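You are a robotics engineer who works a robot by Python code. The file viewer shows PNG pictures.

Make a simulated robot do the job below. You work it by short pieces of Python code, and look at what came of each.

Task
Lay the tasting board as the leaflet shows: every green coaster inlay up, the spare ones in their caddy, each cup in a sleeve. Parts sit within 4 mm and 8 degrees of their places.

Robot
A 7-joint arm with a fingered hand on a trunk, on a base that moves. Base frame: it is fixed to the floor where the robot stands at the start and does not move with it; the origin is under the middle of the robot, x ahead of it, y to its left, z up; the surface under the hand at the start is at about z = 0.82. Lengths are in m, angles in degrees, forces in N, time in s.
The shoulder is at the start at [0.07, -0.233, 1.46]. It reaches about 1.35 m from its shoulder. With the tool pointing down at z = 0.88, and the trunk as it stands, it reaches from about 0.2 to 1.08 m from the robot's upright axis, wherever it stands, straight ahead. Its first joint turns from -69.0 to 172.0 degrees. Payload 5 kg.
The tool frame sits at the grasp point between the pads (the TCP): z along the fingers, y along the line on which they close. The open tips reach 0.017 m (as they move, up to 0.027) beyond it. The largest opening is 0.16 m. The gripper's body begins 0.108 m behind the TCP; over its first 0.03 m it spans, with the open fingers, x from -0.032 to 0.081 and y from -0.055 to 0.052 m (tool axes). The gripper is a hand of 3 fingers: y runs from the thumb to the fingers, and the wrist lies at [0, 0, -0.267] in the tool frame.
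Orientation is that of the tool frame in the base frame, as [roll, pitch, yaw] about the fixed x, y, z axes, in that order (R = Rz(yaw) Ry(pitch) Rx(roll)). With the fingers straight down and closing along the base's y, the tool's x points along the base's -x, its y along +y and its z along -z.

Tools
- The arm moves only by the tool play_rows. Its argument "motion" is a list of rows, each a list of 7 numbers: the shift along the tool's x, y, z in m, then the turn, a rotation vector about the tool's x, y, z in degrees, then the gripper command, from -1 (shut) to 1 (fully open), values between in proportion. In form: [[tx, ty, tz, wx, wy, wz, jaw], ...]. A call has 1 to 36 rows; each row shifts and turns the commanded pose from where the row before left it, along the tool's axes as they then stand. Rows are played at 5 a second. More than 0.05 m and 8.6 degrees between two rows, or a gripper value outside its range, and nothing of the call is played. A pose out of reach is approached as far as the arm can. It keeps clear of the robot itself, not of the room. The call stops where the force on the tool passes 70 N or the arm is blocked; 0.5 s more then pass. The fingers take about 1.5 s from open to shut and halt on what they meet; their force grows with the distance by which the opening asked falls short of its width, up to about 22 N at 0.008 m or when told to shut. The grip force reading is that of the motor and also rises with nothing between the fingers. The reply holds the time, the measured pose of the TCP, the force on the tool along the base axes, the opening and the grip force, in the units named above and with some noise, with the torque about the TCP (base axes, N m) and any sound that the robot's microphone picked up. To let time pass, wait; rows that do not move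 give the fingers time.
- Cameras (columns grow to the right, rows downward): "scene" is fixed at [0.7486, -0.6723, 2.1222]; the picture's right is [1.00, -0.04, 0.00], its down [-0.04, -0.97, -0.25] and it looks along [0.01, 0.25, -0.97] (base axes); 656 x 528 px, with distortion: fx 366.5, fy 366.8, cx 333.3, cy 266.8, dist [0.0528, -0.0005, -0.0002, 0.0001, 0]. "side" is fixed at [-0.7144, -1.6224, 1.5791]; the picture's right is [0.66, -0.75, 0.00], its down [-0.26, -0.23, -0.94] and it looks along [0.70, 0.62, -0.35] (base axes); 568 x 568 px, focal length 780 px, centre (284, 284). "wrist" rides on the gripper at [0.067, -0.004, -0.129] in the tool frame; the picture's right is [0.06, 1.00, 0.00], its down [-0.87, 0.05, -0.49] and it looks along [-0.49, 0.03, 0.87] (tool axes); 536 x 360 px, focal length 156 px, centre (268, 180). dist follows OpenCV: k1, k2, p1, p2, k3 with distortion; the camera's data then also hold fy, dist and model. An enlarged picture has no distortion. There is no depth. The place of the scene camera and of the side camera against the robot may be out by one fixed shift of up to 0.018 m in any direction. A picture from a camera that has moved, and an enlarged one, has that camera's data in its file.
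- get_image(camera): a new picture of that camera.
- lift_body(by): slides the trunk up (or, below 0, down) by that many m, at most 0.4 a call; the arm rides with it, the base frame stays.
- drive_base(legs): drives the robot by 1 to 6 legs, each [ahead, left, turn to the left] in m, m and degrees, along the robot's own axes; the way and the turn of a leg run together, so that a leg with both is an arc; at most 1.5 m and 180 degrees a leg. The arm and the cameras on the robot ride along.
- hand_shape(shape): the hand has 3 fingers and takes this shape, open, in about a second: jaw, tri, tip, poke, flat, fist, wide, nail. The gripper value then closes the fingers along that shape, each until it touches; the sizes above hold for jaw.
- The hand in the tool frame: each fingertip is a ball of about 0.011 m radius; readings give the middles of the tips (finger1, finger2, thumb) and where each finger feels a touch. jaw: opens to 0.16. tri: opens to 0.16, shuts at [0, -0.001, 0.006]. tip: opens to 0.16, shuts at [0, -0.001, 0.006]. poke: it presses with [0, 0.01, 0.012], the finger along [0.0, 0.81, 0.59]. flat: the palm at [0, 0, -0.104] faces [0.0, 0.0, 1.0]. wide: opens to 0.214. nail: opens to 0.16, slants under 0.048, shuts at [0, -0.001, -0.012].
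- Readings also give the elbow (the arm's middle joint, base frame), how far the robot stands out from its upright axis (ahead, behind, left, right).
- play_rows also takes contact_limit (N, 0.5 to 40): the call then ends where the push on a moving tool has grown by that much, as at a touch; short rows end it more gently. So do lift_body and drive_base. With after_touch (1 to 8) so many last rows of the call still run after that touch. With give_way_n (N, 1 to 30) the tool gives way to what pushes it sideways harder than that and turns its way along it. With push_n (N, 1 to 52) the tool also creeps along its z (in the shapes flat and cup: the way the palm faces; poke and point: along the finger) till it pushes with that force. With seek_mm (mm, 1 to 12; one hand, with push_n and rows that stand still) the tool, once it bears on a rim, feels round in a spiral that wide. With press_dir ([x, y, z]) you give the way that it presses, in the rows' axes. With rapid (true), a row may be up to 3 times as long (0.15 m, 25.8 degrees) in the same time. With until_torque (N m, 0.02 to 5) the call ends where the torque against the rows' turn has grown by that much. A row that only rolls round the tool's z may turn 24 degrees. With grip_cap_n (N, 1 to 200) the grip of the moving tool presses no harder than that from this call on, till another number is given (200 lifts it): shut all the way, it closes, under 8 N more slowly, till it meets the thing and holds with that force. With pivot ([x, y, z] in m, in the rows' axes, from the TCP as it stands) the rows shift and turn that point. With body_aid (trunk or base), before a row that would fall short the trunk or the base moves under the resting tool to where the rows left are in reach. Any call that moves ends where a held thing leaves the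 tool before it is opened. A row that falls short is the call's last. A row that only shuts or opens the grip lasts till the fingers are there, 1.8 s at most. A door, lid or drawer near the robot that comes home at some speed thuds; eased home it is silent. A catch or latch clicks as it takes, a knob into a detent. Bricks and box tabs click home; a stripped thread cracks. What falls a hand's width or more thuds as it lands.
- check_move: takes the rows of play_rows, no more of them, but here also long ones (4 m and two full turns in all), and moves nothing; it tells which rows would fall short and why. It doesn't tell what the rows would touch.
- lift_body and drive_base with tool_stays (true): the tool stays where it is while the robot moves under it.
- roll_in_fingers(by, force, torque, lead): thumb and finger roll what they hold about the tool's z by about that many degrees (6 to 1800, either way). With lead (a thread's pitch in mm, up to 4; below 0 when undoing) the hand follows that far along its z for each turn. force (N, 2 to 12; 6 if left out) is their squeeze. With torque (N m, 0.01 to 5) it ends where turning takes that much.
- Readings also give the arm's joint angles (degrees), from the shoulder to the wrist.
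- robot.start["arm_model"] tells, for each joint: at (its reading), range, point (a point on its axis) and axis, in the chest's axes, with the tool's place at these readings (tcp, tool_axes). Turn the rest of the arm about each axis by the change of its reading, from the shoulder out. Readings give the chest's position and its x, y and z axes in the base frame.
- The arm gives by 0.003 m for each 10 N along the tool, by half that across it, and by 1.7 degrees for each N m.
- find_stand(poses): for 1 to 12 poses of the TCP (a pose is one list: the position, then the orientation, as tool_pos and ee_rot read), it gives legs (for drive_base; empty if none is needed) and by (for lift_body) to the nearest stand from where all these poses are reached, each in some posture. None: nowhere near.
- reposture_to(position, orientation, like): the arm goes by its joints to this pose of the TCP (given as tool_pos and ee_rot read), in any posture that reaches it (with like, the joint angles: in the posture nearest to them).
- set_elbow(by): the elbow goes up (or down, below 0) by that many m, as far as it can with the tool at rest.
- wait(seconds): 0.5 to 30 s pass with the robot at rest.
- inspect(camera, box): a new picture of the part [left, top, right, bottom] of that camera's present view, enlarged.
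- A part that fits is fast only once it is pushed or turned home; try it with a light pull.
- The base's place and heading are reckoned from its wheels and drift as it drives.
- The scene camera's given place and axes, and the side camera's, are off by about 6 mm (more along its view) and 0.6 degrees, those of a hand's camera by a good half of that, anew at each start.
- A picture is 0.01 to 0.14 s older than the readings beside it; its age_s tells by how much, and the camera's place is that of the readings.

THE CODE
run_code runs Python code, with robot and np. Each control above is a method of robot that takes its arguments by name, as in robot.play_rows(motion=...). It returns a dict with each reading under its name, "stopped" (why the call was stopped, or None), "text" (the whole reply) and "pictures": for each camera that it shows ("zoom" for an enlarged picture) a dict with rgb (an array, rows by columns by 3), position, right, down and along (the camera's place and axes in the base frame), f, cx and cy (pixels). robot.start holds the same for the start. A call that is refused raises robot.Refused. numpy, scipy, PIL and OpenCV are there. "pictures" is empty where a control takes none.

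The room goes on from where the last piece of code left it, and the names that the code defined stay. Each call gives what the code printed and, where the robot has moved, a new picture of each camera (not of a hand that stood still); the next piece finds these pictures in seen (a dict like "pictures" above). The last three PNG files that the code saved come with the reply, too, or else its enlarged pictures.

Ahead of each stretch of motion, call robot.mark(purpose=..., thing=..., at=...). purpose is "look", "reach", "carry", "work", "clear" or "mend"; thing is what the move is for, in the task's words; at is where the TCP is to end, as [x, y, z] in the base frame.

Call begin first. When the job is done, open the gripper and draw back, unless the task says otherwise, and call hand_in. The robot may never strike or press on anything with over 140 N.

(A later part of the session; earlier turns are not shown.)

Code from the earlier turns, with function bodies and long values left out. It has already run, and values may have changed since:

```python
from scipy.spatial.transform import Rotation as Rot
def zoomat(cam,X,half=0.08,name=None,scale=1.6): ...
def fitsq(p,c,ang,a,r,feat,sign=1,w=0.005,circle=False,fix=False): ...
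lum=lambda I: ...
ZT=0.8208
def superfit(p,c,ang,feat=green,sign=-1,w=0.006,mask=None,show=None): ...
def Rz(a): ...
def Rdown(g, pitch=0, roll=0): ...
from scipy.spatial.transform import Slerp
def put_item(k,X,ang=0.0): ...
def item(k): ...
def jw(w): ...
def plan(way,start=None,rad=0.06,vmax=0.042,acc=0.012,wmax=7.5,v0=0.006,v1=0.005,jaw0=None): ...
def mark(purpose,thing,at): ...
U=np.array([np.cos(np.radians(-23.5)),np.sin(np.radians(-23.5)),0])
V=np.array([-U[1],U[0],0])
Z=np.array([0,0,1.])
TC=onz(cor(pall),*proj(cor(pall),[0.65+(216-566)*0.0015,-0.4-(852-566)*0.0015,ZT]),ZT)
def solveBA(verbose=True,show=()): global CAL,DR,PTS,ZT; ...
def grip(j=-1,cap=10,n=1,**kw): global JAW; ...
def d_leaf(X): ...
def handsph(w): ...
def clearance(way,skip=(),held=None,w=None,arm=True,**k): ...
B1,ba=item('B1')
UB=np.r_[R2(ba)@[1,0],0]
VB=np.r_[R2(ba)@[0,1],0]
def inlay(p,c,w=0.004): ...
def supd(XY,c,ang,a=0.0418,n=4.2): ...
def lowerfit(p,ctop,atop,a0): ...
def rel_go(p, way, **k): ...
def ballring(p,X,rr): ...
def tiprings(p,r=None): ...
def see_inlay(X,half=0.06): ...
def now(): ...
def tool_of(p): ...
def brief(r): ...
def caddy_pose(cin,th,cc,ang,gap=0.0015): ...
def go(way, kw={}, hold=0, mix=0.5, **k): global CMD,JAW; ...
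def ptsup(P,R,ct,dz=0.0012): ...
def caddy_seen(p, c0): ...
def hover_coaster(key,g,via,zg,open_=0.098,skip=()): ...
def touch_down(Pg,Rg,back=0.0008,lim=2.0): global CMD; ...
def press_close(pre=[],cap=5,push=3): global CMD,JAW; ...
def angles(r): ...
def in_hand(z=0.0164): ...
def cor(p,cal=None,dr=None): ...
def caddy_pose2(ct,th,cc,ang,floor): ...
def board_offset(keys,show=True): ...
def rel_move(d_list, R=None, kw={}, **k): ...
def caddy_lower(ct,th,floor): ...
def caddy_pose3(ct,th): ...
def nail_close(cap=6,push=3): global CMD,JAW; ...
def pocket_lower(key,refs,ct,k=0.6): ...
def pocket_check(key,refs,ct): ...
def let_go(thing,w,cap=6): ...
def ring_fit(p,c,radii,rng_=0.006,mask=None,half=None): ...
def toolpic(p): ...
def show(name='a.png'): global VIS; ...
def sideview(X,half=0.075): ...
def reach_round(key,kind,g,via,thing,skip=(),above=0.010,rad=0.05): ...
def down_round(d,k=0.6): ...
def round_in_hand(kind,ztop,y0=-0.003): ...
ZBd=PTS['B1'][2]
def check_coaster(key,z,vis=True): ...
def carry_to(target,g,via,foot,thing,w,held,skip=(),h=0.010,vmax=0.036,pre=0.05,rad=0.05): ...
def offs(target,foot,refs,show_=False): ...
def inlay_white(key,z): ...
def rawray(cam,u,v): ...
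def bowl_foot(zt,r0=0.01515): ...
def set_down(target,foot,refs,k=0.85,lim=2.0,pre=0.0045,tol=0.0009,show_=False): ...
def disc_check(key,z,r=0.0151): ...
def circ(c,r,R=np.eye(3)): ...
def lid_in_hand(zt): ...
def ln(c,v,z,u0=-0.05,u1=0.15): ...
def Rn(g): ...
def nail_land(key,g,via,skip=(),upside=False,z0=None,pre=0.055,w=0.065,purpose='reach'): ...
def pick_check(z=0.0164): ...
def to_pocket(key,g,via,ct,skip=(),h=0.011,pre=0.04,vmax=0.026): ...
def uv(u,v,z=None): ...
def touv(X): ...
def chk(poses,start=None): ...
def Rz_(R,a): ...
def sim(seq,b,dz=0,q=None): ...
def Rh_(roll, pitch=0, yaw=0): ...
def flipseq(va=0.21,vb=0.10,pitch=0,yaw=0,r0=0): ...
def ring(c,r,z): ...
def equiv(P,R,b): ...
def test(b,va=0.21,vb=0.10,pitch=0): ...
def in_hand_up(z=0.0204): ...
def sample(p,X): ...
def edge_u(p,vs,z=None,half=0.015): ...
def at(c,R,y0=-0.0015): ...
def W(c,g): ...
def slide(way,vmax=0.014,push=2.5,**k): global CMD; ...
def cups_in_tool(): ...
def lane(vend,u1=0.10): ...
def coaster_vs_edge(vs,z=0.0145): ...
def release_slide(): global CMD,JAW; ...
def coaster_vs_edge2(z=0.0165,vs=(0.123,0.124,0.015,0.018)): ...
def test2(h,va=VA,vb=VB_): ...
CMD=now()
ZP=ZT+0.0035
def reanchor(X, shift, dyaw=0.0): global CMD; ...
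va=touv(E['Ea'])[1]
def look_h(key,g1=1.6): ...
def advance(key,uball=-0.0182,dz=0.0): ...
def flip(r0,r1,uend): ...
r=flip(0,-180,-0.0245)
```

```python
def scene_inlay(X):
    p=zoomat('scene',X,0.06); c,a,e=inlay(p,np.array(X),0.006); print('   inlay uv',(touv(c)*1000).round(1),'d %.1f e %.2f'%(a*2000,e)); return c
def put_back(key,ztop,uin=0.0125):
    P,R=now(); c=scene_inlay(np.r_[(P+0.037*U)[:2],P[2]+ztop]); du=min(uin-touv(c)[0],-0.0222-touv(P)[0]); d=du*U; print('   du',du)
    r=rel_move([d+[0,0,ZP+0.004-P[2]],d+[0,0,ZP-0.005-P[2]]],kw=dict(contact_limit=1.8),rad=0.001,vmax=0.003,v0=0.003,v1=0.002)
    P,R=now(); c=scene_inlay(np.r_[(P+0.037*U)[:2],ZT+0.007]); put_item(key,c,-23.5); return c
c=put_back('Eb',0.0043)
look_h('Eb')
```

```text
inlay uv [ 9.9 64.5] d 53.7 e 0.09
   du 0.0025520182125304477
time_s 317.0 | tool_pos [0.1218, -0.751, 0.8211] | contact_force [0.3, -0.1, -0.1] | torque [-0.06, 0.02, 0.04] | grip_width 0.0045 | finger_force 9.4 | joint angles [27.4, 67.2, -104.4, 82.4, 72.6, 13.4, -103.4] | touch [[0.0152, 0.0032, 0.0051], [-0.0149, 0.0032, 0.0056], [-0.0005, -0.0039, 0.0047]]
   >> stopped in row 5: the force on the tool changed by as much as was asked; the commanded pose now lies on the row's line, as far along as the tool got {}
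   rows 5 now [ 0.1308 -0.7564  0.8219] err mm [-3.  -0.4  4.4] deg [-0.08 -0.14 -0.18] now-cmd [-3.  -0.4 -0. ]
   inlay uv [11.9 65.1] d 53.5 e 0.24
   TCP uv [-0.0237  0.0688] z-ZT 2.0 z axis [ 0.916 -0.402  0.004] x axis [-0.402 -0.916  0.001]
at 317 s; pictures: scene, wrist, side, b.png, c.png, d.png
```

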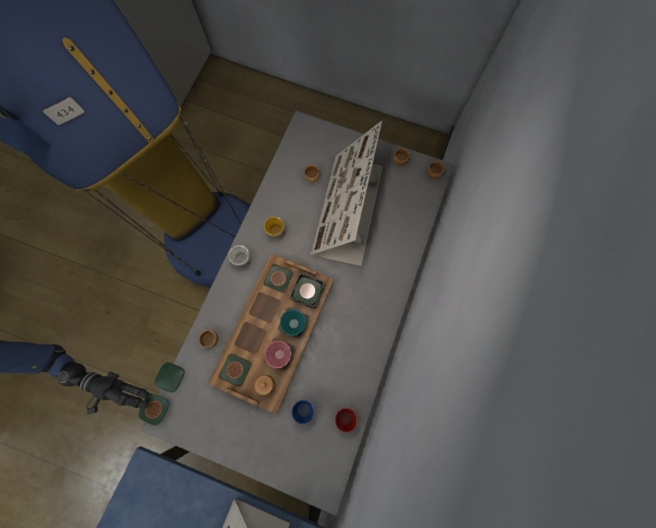

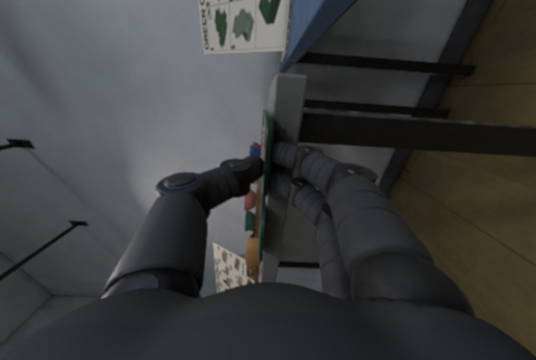

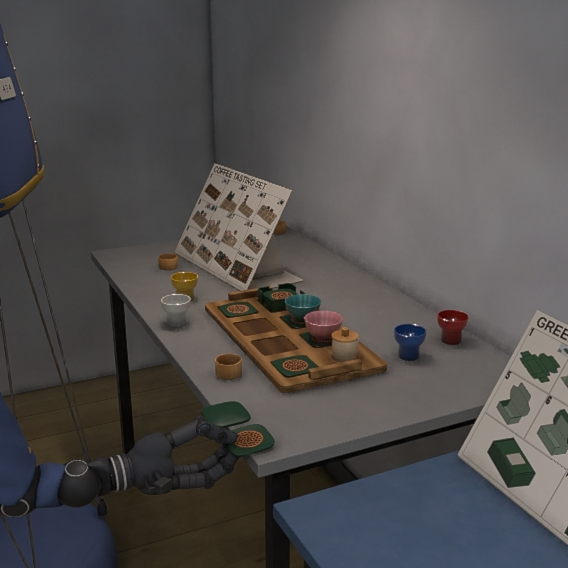

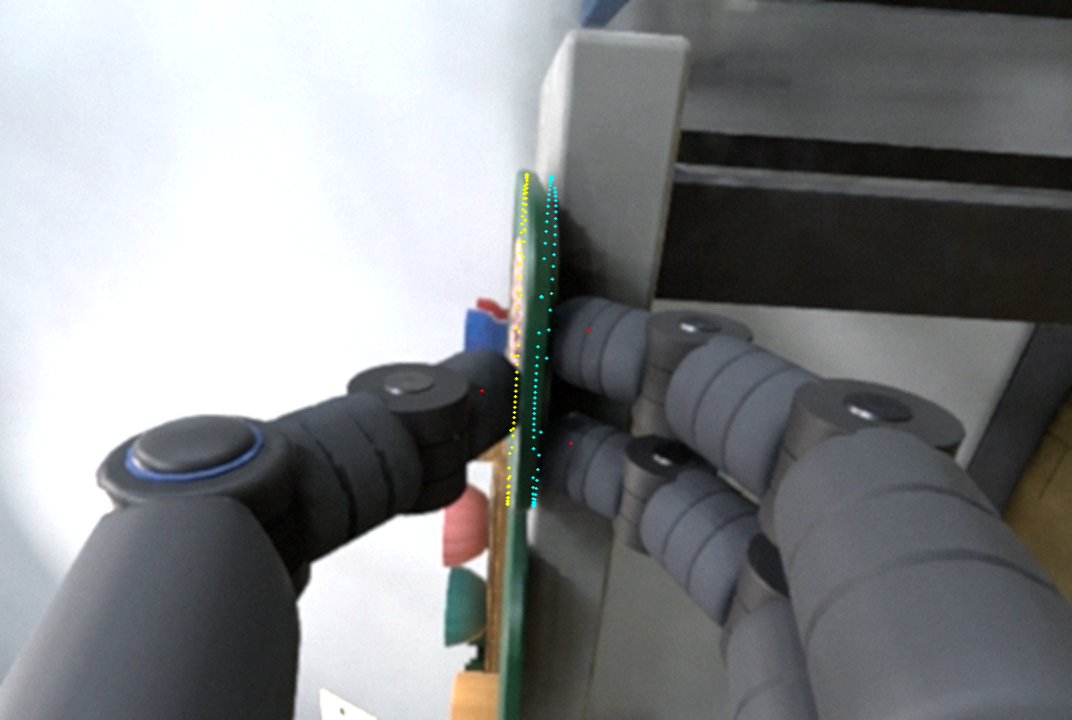

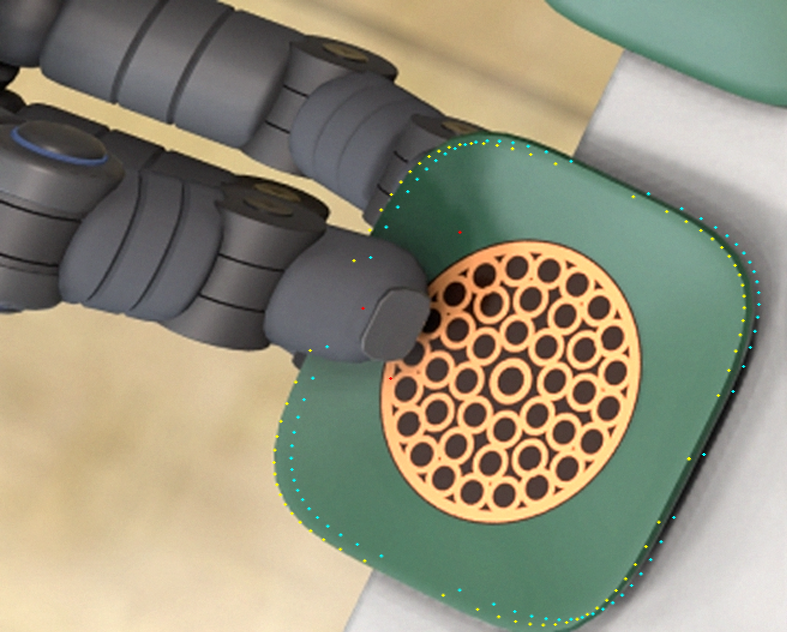

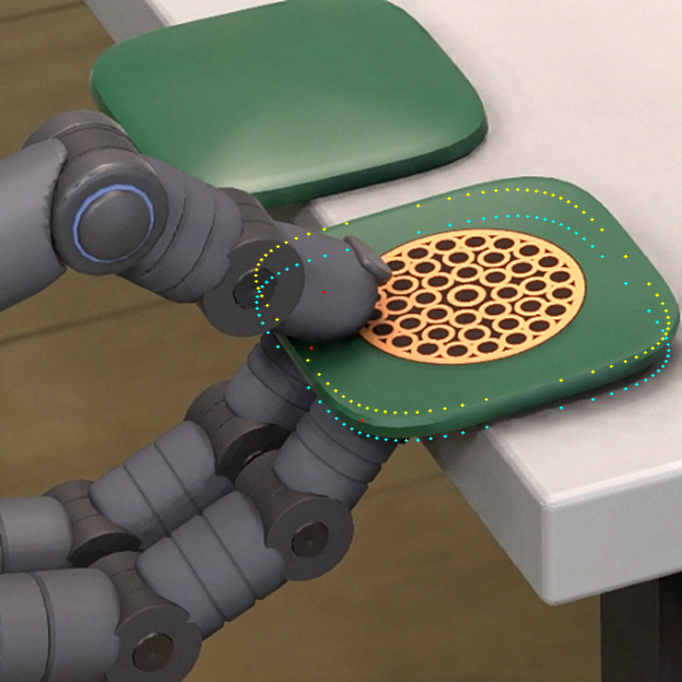

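```python
r=let_go('green coaster',0.036,cap=7.5); assert r['grip_width']>0.03
c=scene_inlay(item('Eb')[0]); put_item('Eb',c,-23.5); assert touv(c)[0]>0.008
P,R=now(); cc=touv(P); mark('reach','green coaster',uv(-0.0242,va,ZP))
r=go([(uv(-0.034,cc[1]+0.02,ZP-0.0005),Rh_(-180)),(uv(-0.034,va-0.02,ZP-0.0005),Rh_(-180)),(uv(-0.0255,va,ZP-0.0007),Rh_(-180))],rad=0.02,vmax=0.02,acc=0.006,v0=0.004,v1=0.003); assert not r['stopped']
look_h('Ea')
```

```text
time_s 318.4 | tool_pos [0.1216, -0.7508, 0.821] | contact_force [0.1, 0.2, 0.1] | torque [0.04, -0.01, -0.02] | grip_width 0.0363 | finger_force 0.1 | joint angles [27.4, 67.3, -104.4, 82.4, 72.6, 13.4, -103.4] | mean force [0.08, -0.01, 0.13]
   inlay uv [12.9 65.4] d 54.0 e 0.00
time_s 320.5 | tool_pos [0.1587, -0.6583, 0.8229] | contact_force [-0.3, 0.1, 0.7] | torque [-0.01, 0.01, -0.05] | grip_width 0.0366 | finger_force 0.1 | joint angles [23.0, 67.3, -101.6, 94.1, 71.0, 11.4, -115.6]
   rows 8 now [ 0.1691 -0.6622  0.8229] err mm [-0.9 -0.6  0.1] deg [ 0.21 -0.06  0.24] now-cmd [-2.3 -0.8  0.2]
   TCP uv [-0.0261  0.1706] z-ZT 2.9 z axis [ 0.919 -0.395 -0.   ] x axis [-0.395 -0.919 -0.004]
at 320 s; pictures: scene, wrist, side, b.png, c.png, d.png
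```

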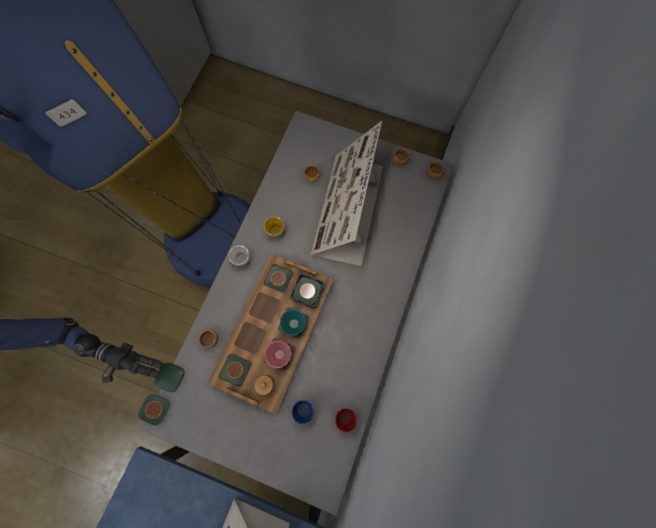

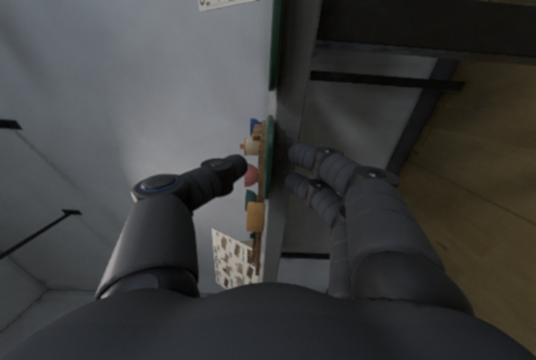

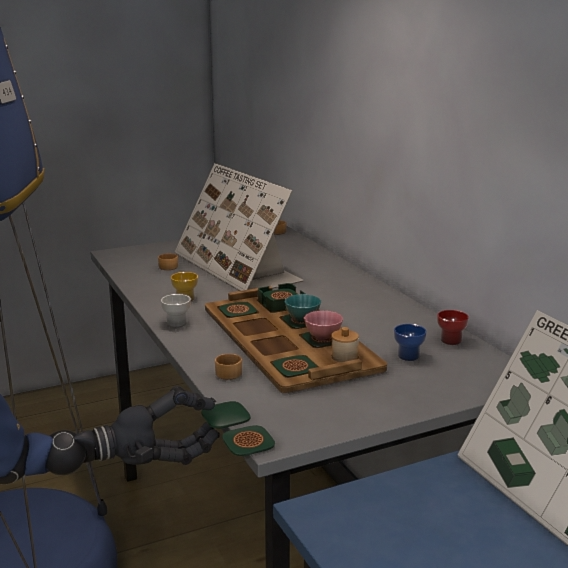

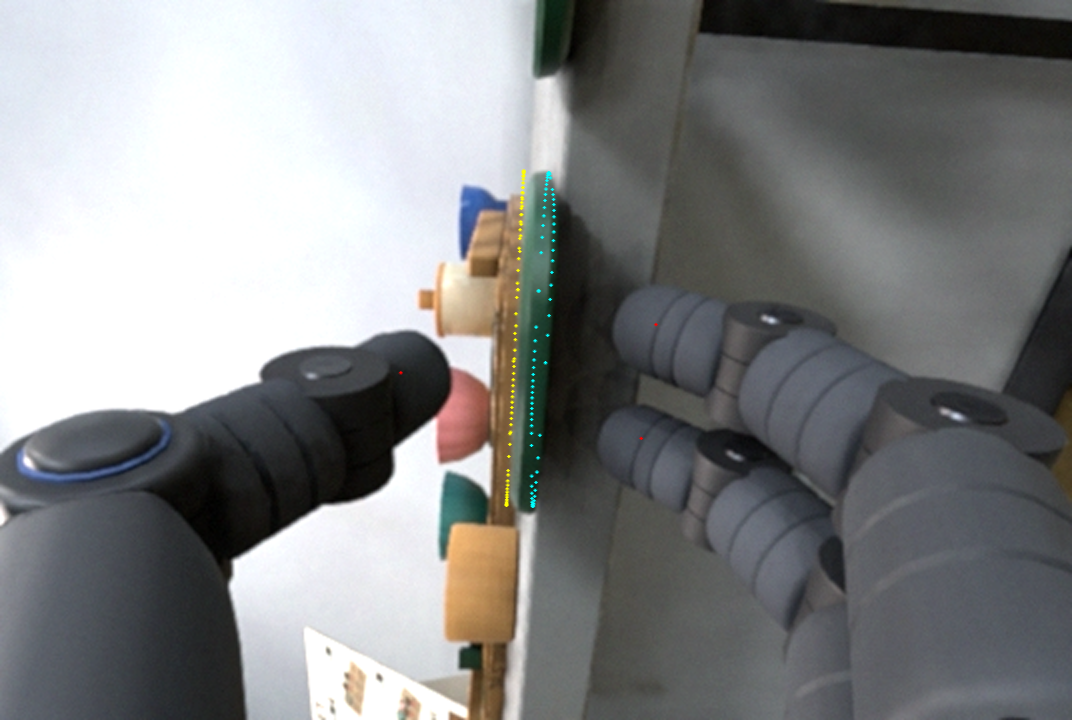

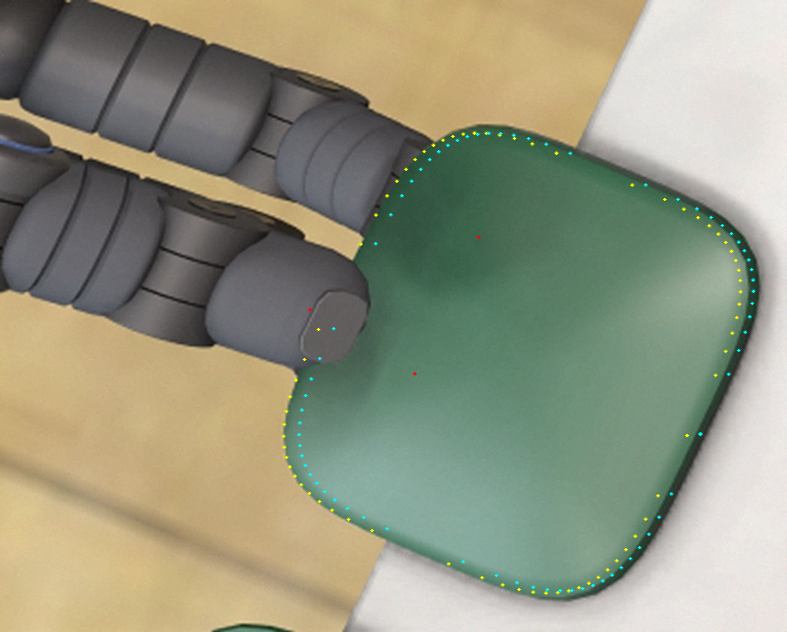

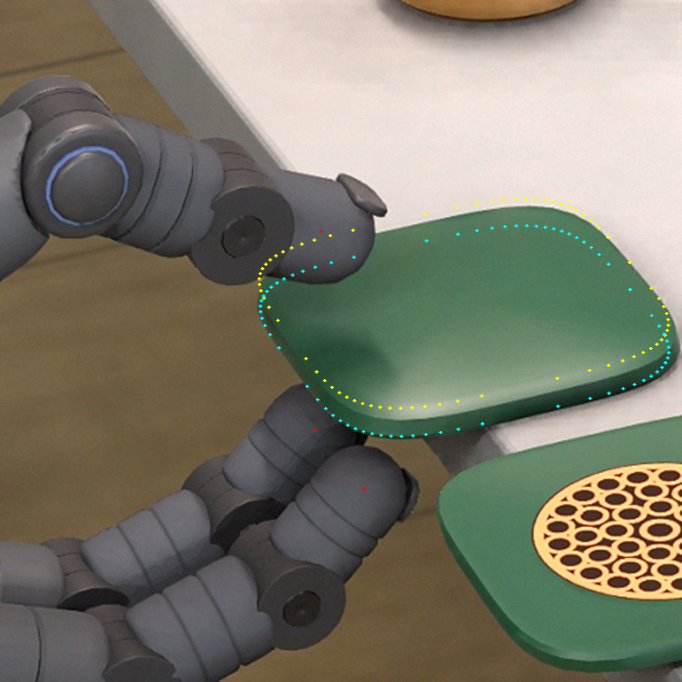

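```python
r=rel_move([0.002*U-0.0008*Z],vmax=0.003,v0=0.003,v1=0.003)
r=grip(-1,7.5); print(r['fingertips']); assert r['finger_force']>6 and 0.002<r['grip_width']<0.008 and all(t is not None for t in r['touch'])
r=flip(-180,0,-0.0238)
c=put_back('Ea',0.0027)
look_h('Ea')
```

```text
time_s 321.0 | tool_pos [0.16, -0.6589, 0.8225] | contact_force [0.3, -0.6, -0.6] | torque [0.01, -0.01, -0.02] | grip_width 0.0366 | finger_force 0.0 | joint angles [23.0, 67.1, -101.6, 93.8, 70.9, 11.5, -115.5]
   rows 1 now [ 0.169  -0.6638  0.822 ] err mm [-4.3 -1.6  0.1] deg [ 0.08 -0.1   0.19] now-cmd [-4.3 -1.6  0.1]
time_s 323.0 | tool_pos [0.16, -0.659, 0.822] | contact_force [-0.7, -0.6, 0.2] | torque [-0.02, 0.02, -0.02] | grip_width 0.0031 | finger_force 7.5 | joint angles [23.0, 67.1, -101.6, 93.7, 71.0, 11.5, -115.4] | mean force [0.14, -0.14, 0.36] | touch [[0.0149, 0.0035, 0.0049], [-0.0155, 0.003, 0.006], [0.0008, -0.0033, 0.0055]]
[[0.0152, 0.0124, 0.0054], [-0.0156, 0.0116, 0.0069], [0.0009, -0.0132, 0.0055]]
time_s 329.1 | tool_pos [0.1612, -0.6593, 0.8316] | contact_force [0.3, -0.3, -0.5] | torque [0.02, -0.02, 0.02] | grip_width 0.0032 | finger_force 10.2 | joint angles [15.0, 68.3, -89.8, 95.8, 66.2, 13.5, 62.2] | touch [[0.0149, 0.003, 0.005], [-0.015, 0.0026, 0.005], [0.0005, -0.0031, 0.005]]
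   rows 28 now [ 0.1726 -0.6635  0.8312] err mm [ 2.1  1.1 -1.2] deg [-0.18  0.02 -0.03] now-cmd [-0.1  0.2 -1.4]
[[0.0152, 0.0124, 0.0054], [-0.0156, 0.0116, 0.0069], [0.0009, -0.0132, 0.0055]]
   inlay uv [ 12.6 169.6] d 54.4 e 0.25
   du -0.00014363875541983928
time_s 330.6 | tool_pos [0.1618, -0.6599, 0.8231] | contact_force [0.1, 0.3, 1.0] | torque [0.01, 0.01, -0.01] | grip_width 0.0042 | finger_force 10.1 | joint angles [14.5, 67.5, -89.5, 94.6, 66.4, 13.8, 62.5] | touch [[0.0144, 0.0034, 0.0066], [-0.0153, 0.003, 0.0063], [-0.0004, -0.0031, 0.0049]]
   >> stopped in row 5: the force on the tool changed by as much as was asked; the commanded pose now lies on the row's line, as far along as the tool got {}
   rows 5 now [ 0.171  -0.6623  0.8234] err mm [-1.5  1.3  3.6] deg [-0.1  -0.04 -0.01] now-cmd [-1.5  1.3  0. ]
   inlay uv [ 11.8 169.9] d 53.9 e 0.01
   TCP uv [-0.0243  0.1712] z-ZT 3.5 z axis [ 0.916 -0.4    0.001] x axis [ 0.4    0.916 -0.002]
at 331 s; pictures: scene, wrist, side, b.png, c.png, d.png
```

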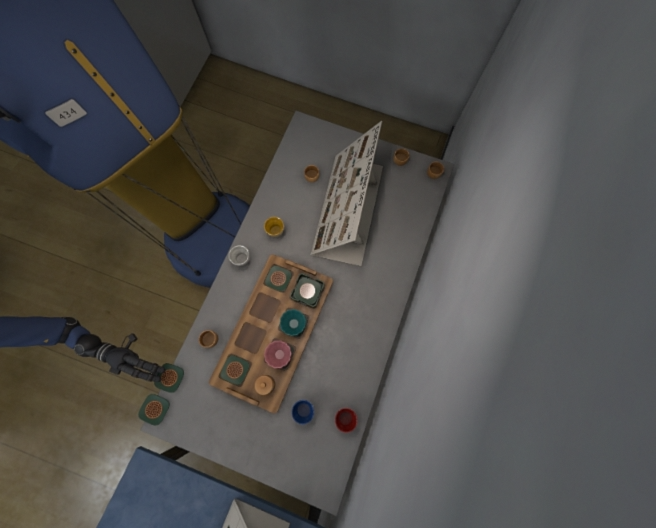

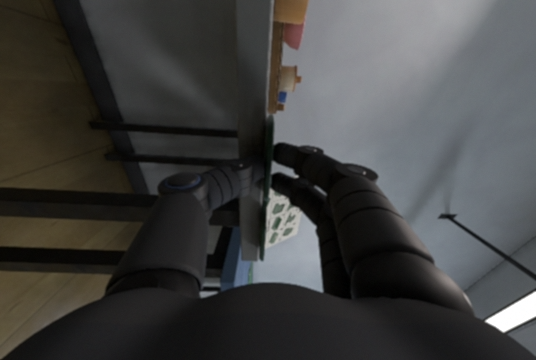

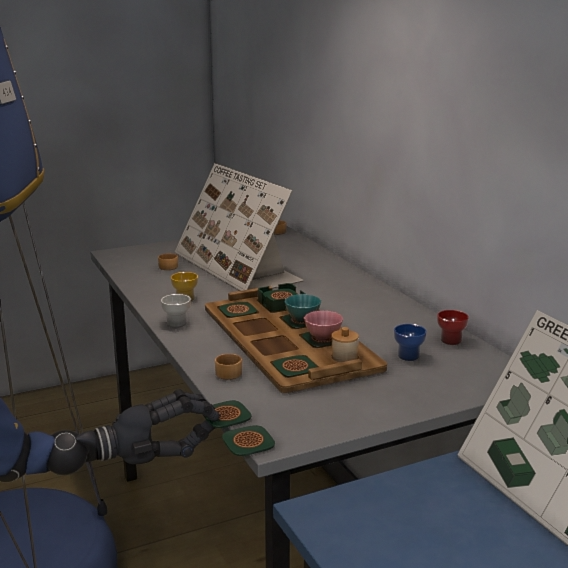

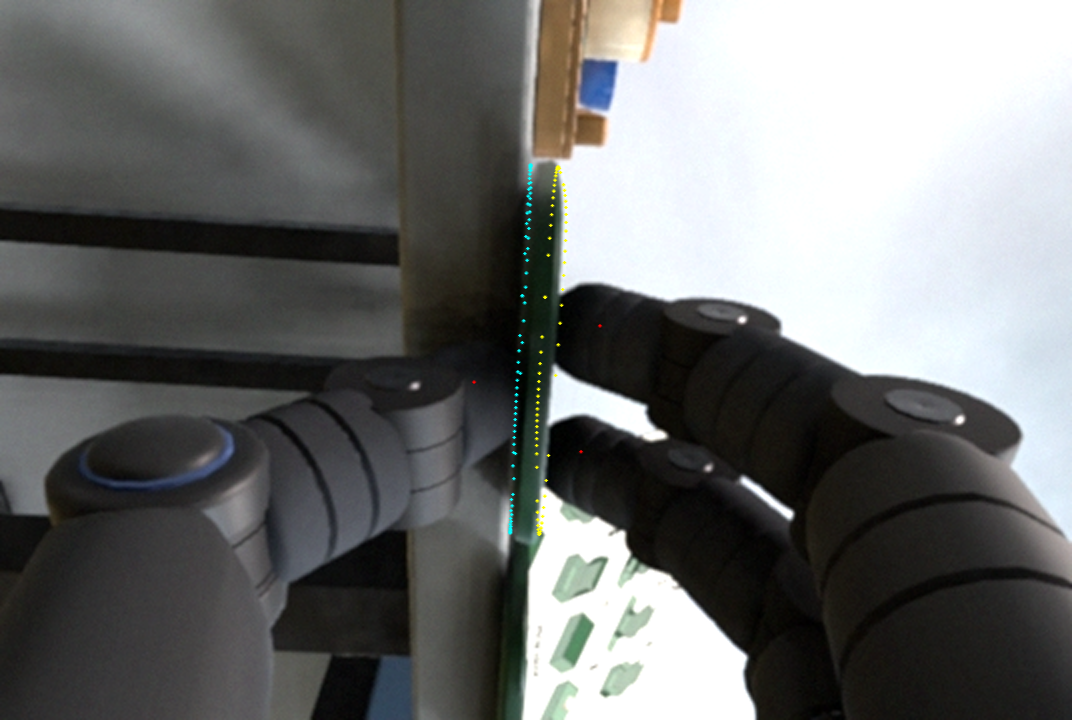

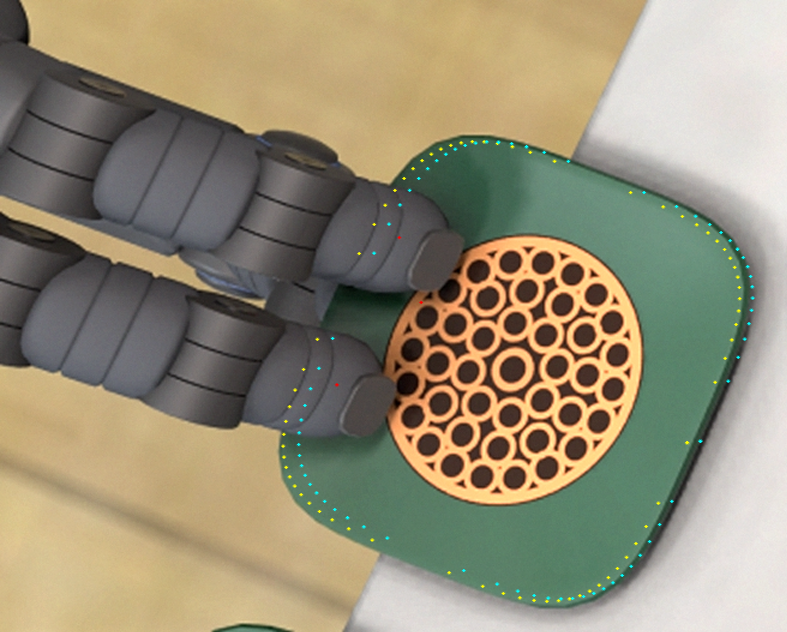

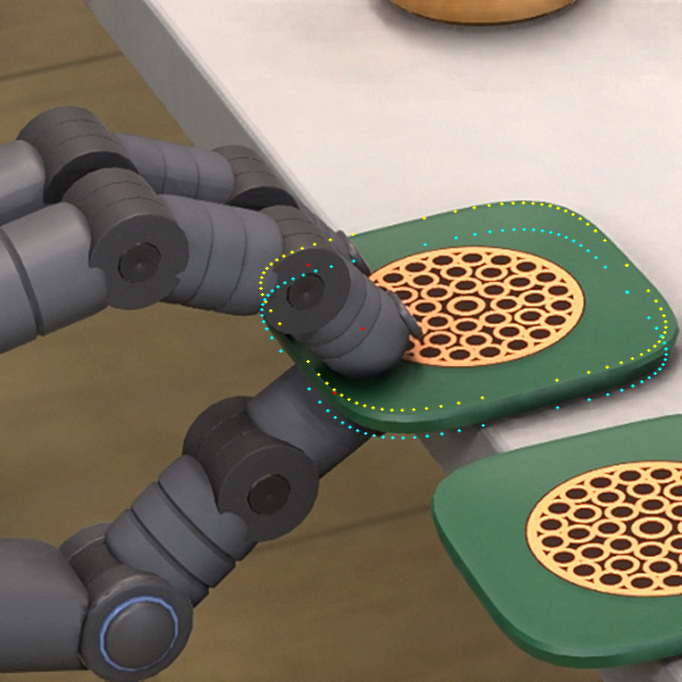

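```python
r=let_go('green coaster',0.036,cap=7.5); assert r['grip_width']>0.03
for k in('Ea','Eb'):
    c=scene_inlay(item(k)[0]); p=zoomat('scene',c,0.06); cs,an,a_,n_,e=superfit(p,np.r_[c[:2],ZT+0.0057],-23.5,w=0.004,mask=lambda Q:(Q-c[:2])@U[:2]>-0.02); put_item(k,np.r_[c[:2],ZT+0.0057],an); print(k,an,e); assert touv(c)[0]>0.008
def nail_land(key,g,via,skip=(),pre=0.055,w=0.065,purpose='reach',rad=0.045):
    c,a=item(key); Rg=Rn(g); Y=Rdown(g)[:,1]; Pg=np.array([c[0],c[1],ZT+0.0228])+0.0027*Y
    way=list(via)+[(Pg+[0,0,pre],Rg,jw(w)),(Pg+[0,0,0.013],Rg)]
    assert clearance(way,skip=skip,rad=rad)>0.008
    mark(purpose,'green coaster',Pg); r=go(way,rad=rad); assert not r['stopped']
    ct,an,a_,_p=in_hand(now()[0][2]-ZT-0.007); P,R=now()
    d=R@np.array([ct[0],ct[1]+0.003,ct[2]]); d[2]=ZT+0.0225-P[2]; print('   correction',(d*1000).round(1),'yaw',round(an,1),'d',round(a_*2000,1),'att',np.degrees(Rot.from_matrix(Rg.T@R).as_rotvec()).round(2)); assert np.abs(d[:2]).max()<0.008
    k=0.8; r=rel_move([[k*d[0],k*d[1],-0.005],[k*d[0],k*d[1],d[2]-0.005]],R=(Rz(an)@CMD[1] if abs(an)>1 else None),kw=dict(contact_limit=2.5),rad=0.003,vmax=0.004,v0=0.004,v1=0.002); angles(r)
    ct,an,a_,_p=in_hand(0.016); print('   landed',(ct*1000).round(1),round(an,1)); return ct,an
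c,a=item('Ea'); va=touv(c)[1]
Rmid=Slerp([0,1],Rot.from_matrix([Rh_(0),Rn(a+90)]))
via=[(uv(-0.062,va,ZP+0.002),Rh_(0)),(uv(-0.078,va,0.875),Rmid(0.35).as_matrix(),jw(0.05)),(uv(-0.035,va,0.90),Rmid(0.8).as_matrix())]
print(chk([w[:2] for w in via]+[(c+[0,0,0.07],Rn(a+90)),(c+[0,0,0.017],Rn(a+90))]))
st,poses=plan(via+[(c+[0,0,0.07],Rn(a+90),jw(0.065))],rad=0.025,vmax=0.01,wmax=3)
mm=[]
for P,R,j in poses:
    S=handsph((j+1)*0.08); X=S[:,:3]@R.T+P; q=np.c_[(X[:,:2]-TC[:2])@U[:2],X[:,2]]
    dc=np.hypot(np.maximum(-0.031-q[:,0],0),np.maximum(np.abs(q[:,1]-ZP)-0.0035,0))-S[:,3]; dt=np.hypot(np.maximum(-q[:,0],0),np.maximum(q[:,1]-ZT,0))-S[:,3]; mm.append((dc.min(),dt.min()))
print((np.array(mm)*1000).min(0).round(1),(np.array(mm)[:,0]*1000).round(0)); show()
```

```text
time_s 332.1 | tool_pos [0.1618, -0.6598, 0.823] | contact_force [0.6, 0.4, -0.3] | torque [0.02, -0.02, -0.02] | grip_width 0.0353 | finger_force 0.0 | joint angles [14.5, 67.5, -89.5, 94.6, 66.4, 13.8, 62.5] | mean force [-0.11, 0.19, 0.26]
   inlay uv [ 11.9 170. ] d 54.0 e 0.00
Ea -21.91047549339219 0.032068148184748874
   inlay uv [12.9 65.4] d 54.0 e 0.00
Eb -25.09880081344648 0.03838041142372947
every row is in reach
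fingertips at the last pose, as now bent (base frame): [[0.19, -0.644, 0.836], [0.218, -0.656, 0.837], [0.182, -0.704, 0.837]]
[13.8 17. ] [14. 14. 15. 17. 19. 21. 23. 24. 26. 27. 29. 31. 32. 34. 35. 35. 36. 36. 37. 37. 37. 37. 37. 37. 37. 37. 38. 38. 38. 39. 39. 40. 41. 42. 43. 44. 46. 47. 48.
 49. 50. 50. 51. 52.]
at 332 s; pictures: scene, wrist, side, a.png
```

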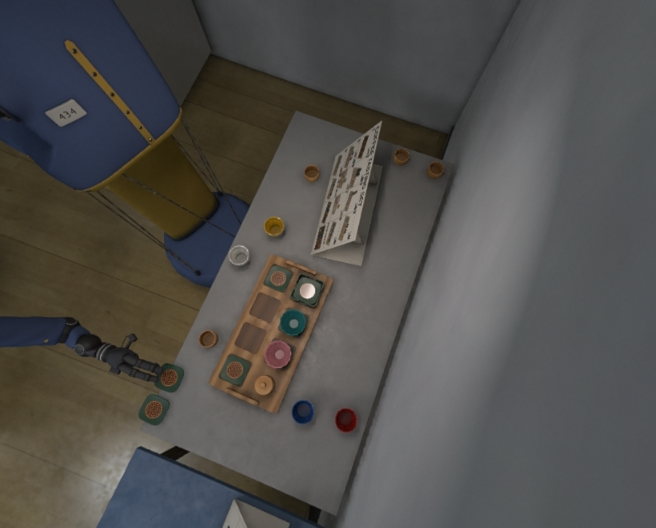

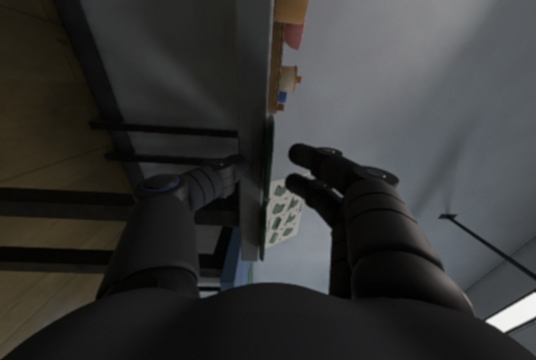

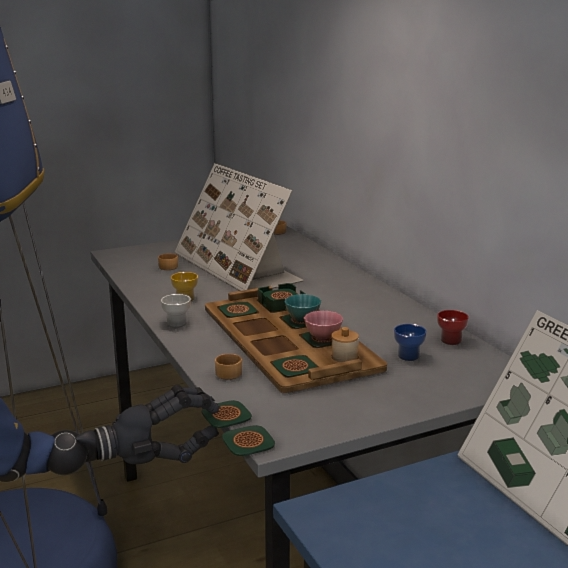

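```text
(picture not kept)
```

```python
ZC=ZBd+0.0033; REF={}
for k in('F1','F4'):
    c0=np.r_[item(k)[0][:2],ZC]; p=zoomat('scene',c0,0.06); c,a,e=inlay(p,c0,0.005); REF[k]=c; print(k,'u %.1f v %.1f d %.1f e %.2f'%((c-c0)@UB*1000,(c-c0)@VB*1000,a*2000,e))
for k in('F2','F3'):
    c0=np.r_[item(k)[0][:2],PTS['B1'][2]]; p=zoomat('scene',c0,0.06); c,a,_,_,e=fitsq(p,c0,ba,0.0436,0.0097,lum,w=0.004,fix=True); print(k,'pocket u %.1f v %.1f ang %.1f e %.2f'%((c-c0)@UB*1000,(c-c0)@VB*1000,a,e))
ct,an=nail_land('Ea',item('Ea')[1]+90,via,pre=0.05,rad=0.025)
show()
```

```text
F1 u 0.1 v -1.3 d 53.8 e 0.01
F4 u -1.4 v -0.3 d 53.9 e 0.00
F2 pocket u 0.2 v 0.0 ang -25.0 e 0.11
F3 pocket u 0.2 v 0.0 ang -25.1 e 0.10
   clearance: {} of 29 ik err 0.0 q end [ 56.  63. -76. 106. -78. -18.  14.]
time_s 336.7 | tool_pos [0.1925, -0.6735, 0.8549] | contact_force [0.3, 0.8, 0.3] | torque [0.0, -0.03, -0.04] | grip_width 0.0636 | finger_force 0.0 | joint angles [61.5, 65.4, -83.8, 108.5, -74.4, -16.8, 15.7]
   rows 21 now [ 0.2011 -0.6762  0.8558] err mm [-3.6 -0.8  0.1] deg [-0.03  0.08  0.06] now-cmd [-4.4 -0.   0. ]
   correction [  4.7  -0.4 -13.4] yaw 0.0 d 54.6 att [ 0.06  0.06 -0.06]
time_s 338.2 | tool_pos [0.1976, -0.6749, 0.843] | contact_force [-0.5, -0.1, 0.5] | torque [-0.02, 0.03, 0.01] | grip_width 0.0641 | finger_force 0.1 | joint angles [60.7, 64.5, -83.9, 107.3, -73.6, -17.4, 15.2] | touch [None, None, [-0.0009, -0.0441, 0.0159]]
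   >> stopped in row 5: the force on the tool changed by as much as was asked; the commanded pose now lies on the row's line, as far along as the tool got {}
   rows 5 now [ 0.2058 -0.6766  0.8435] err mm [-3.4 -0.2  6.1] deg [-0.15  0.13 -0.03] now-cmd [-3.4 -0.2  0. ]
   tips [[0.0154, 0.0425, 0.0068], [-0.0148, 0.0432, 0.0056], [-0.0006, -0.0442, 0.0052]] angles [None, None, 89.0]
   landed [ 0.6 -3.1 16. ] 0.0
at 338 s; pictures: scene, wrist, side, a.png
```

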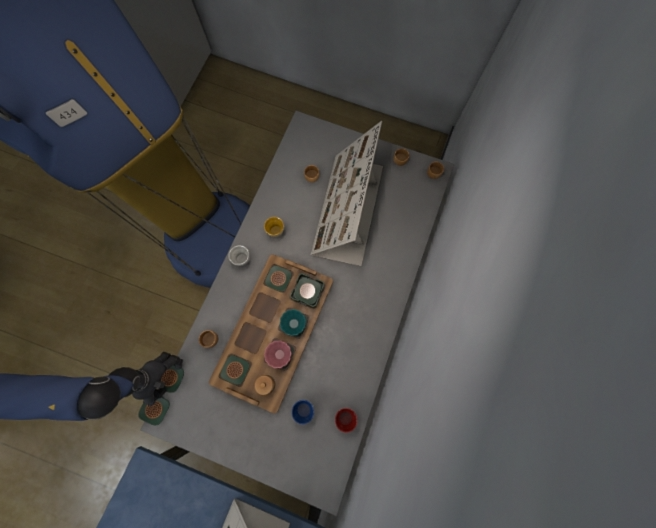

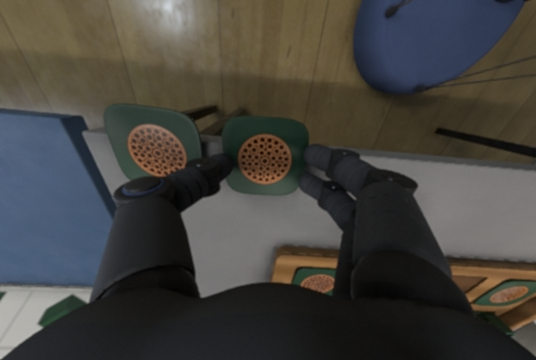

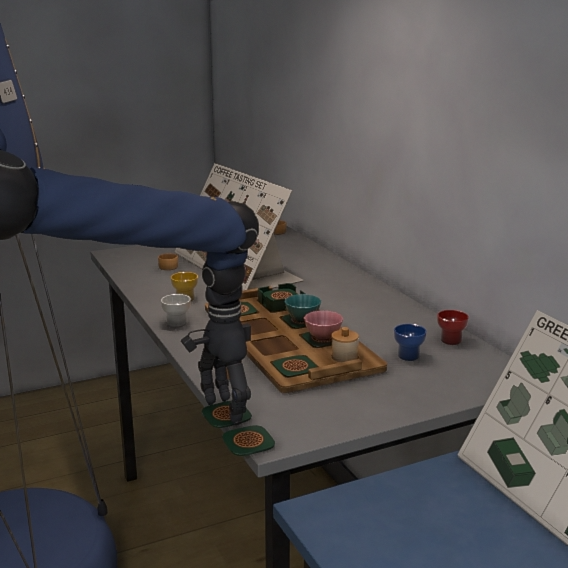

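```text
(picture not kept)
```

```python
r=nail_close(cap=4.5,push=3.5); ct=pick_check()
P=now()[0]; Rg=CMD[1]; CMD=(CMD[0],Rg)
via=[(P+[0,0,0.012]+0.004*U,Rg),(uv(0.065,0.175,0.868),Rg),(uv(0.15,0.235,0.89),Rn(66)),(uv(0.205,0.36,0.892),Rn(65))]
r,Pp=to_pocket('F2',ba+90,via,ct,pre=0.032)
ct=pick_check()
d=pocket_lower('F2',['F3'],ct)
show()
```

```text
time_s 340.4 | tool_pos [0.1981, -0.6738, 0.8436] | contact_force [0.1, -0.7, 4.8] | torque [-0.05, 0.01, -0.02] | grip_width 0.0565 | finger_force 4.7 | joint angles [60.6, 64.5, -83.9, 107.3, -73.6, -17.5, 15.2] | mean force [-0.01, 0.18, 2.92] | touch [[0.0108, 0.0387, 0.0179], [-0.0095, 0.0385, 0.0186], [0.0008, -0.0435, 0.0175]]
   tips [[0.0147, 0.0388, 0.0074], [-0.0152, 0.0395, 0.0064], [0.0009, -0.0396, 0.0052]] angles [89.0, 85.0, 72.0]
   in hand [ 0.4 -3.  16.4] -0.1 54.6
   clearance: {'sl1': (29, 10), 'tealP': (25, 21), 'pinkP': (31, 16), 'caddyP': (49, 23)} of 24 ik err 0.0 q end [ 70.  28. -91. 100. -82. -18.  50.]
time_s 345.1 | tool_pos [0.5163, -0.4548, 0.867] | contact_force [0.3, 0.4, 0.4] | torque [0.0, 0.0, 0.01] | grip_width 0.0565 | finger_force 4.8 | joint angles [82.1, 26.7, -108.5, 103.9, -69.7, -11.9, 54.5] | touch [[0.0086, 0.0385, 0.0192], [-0.0091, 0.0393, 0.018], [0.0014, -0.0439, 0.0182]]
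   rows 22 now [ 0.5235 -0.4534  0.8675] err mm [-0.4  1.2 -1.4] deg [-0.07  0.04  0.36] now-cmd [-0.4  1.2 -1.4]
   tips [[0.0147, 0.0388, 0.0074], [-0.0152, 0.0395, 0.0064], [0.0009, -0.0396, 0.0052]] angles [89.0, 89.0, 72.0]
   in hand [ 0.3 -3.  16.4] -0.0 54.6
    F3 u 1.4 v -2.2 ang -25.0 e 0.13
   correction u 2.2 v -3.0 z -9.6
time_s 346.9 | tool_pos [0.5177, -0.4551, 0.8578] | contact_force [1.2, -0.1, -0.8] | torque [0.01, 0.01, -0.05] | grip_width 0.0565 | finger_force 4.6 | joint angles [81.7, 26.5, -109.1, 103.1, -68.8, -12.2, 53.8] | touch [[0.0097, 0.0394, 0.0174], [-0.0089, 0.0392, 0.0184], [0.0011, -0.0438, 0.0177]]
   >> stopped in row 5: the force on the tool changed by as much as was asked; the commanded pose now lies on the row's line, as far along as the tool got {}
   rows 5 now [ 0.5236 -0.4567  0.8577] err mm [-0.7  0.1  1.3] deg [-0.1   0.13  0.36] now-cmd [-0.7  0.1  0. ]
   coaster-pocket u -0.7 v 0.2 z -0.2 yaw 0.4
at 347 s; pictures: scene, wrist, side, b.png, a.png
```

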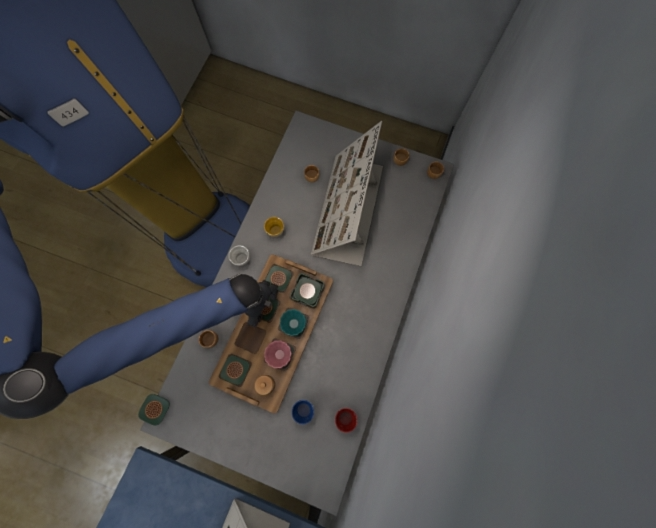

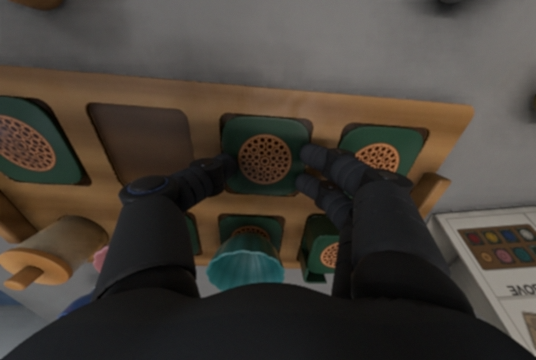

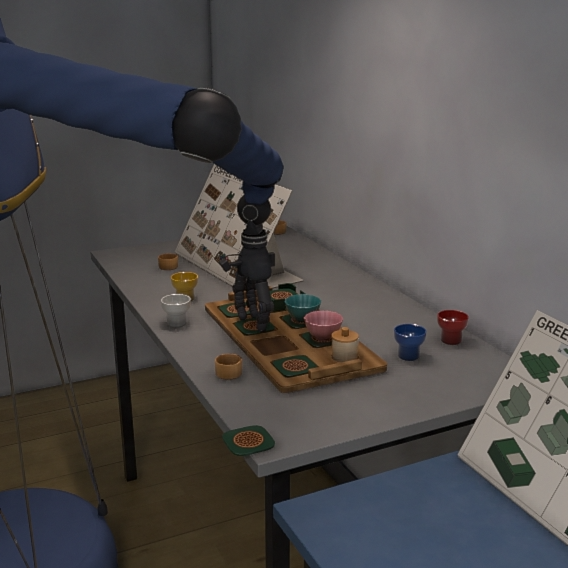

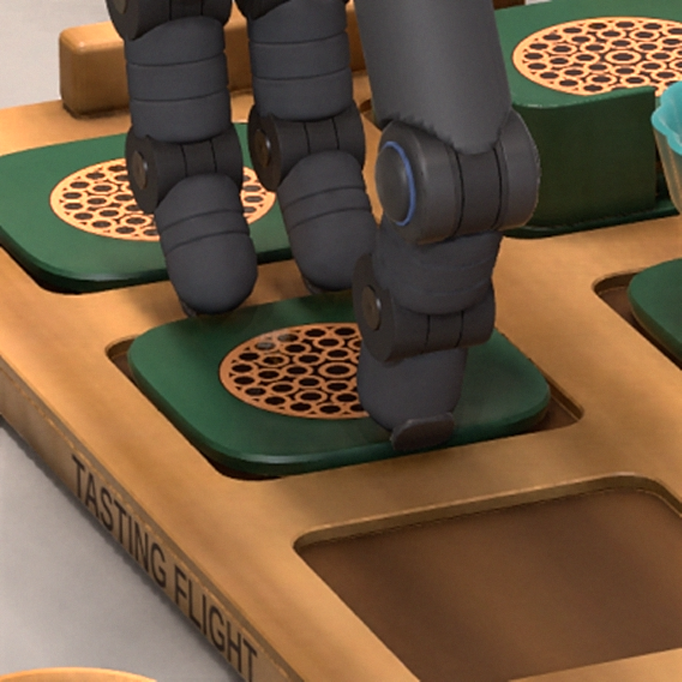

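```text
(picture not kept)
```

```python
r=let_go('green coaster',0.065,cap=4.5); assert r['grip_width']>0.061
P=now()[0]; c,a=item('Eb')
via=[(P+[0,0,0.035],Rn(65)),(uv(0.16,0.25,0.895),Rn(65))]
ct,an=nail_land('Eb',a+90,via,pre=0.05,rad=0.04)
show()
```

```text
time_s 347.8 | tool_pos [0.5177, -0.455, 0.858] | contact_force [0.3, -0.4, 0.0] | torque [-0.03, -0.01, -0.01] | grip_width 0.0649 | finger_force 0.0 | joint angles [81.7, 26.5, -109.1, 103.1, -68.8, -12.2, 53.7] | mean force [0.25, 0.03, -0.38]
   clearance: {'sl1': (43, 13), 'caddyP': (49, 0)} of 28 ik err 0.0 q end [  83.   65. -112.   97.  -62.   -6.    9.]
time_s 352.0 | tool_pos [0.1575, -0.7674, 0.854] | contact_force [-0.2, -0.5, -0.6] | torque [0.01, -0.01, 0.03] | grip_width 0.0649 | finger_force 0.0 | joint angles [85.3, 65.8, -114.8, 99.1, -61.3, -6.0, 11.0]
   rows 16 now [ 0.1658 -0.7699  0.8535] err mm [ 1.7  1.9 -2.3] deg [-0.01  0.01 -0.03] now-cmd [ 2.3  0.8 -1.6]
   correction [ -1.1  -1.3 -11. ] yaw 0.1 d 54.4 att [0.01 0.01 0.03]
time_s 353.6 | tool_pos [0.1549, -0.7694, 0.8434] | contact_force [-0.1, -0.8, 1.3] | torque [-0.02, 0.03, -0.01] | grip_width 0.0648 | finger_force 0.0 | joint angles [84.2, 65.5, -114.7, 98.4, -60.5, -6.3, 10.5] | touch [None, None, [-0.0005, -0.0434, 0.0162]]
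   >> stopped in row 5: the force on the tool changed by as much as was asked; the commanded pose now lies on the row's line, as far along as the tool got {}
   rows 5 now [ 0.1639 -0.7718  0.8441] err mm [ 1.3 -0.   5.1] deg [-0.08  0.07  0.15] now-cmd [ 1.3 -0.  -0. ]
   tips [[0.0145, 0.0431, 0.0062], [-0.015, 0.0428, 0.0065], [0.0002, -0.0448, 0.0049]] angles [None, None, 83.0]
   landed [-0.4 -3.1 16. ] 0.2
at 354 s; pictures: scene, wrist, side, a.png
```

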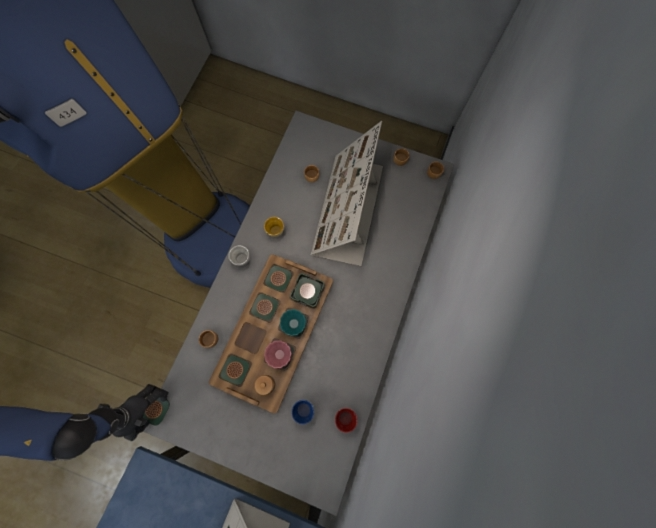

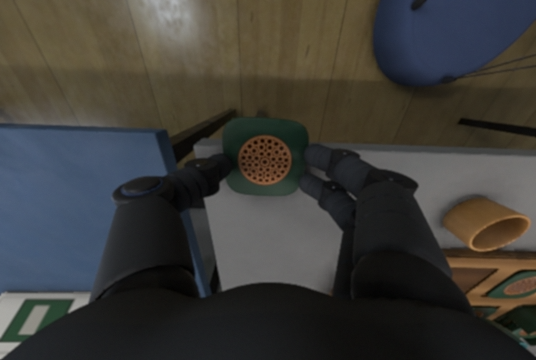

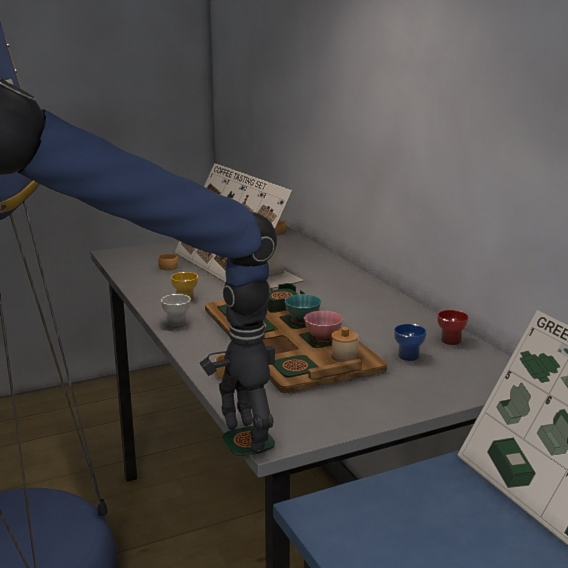

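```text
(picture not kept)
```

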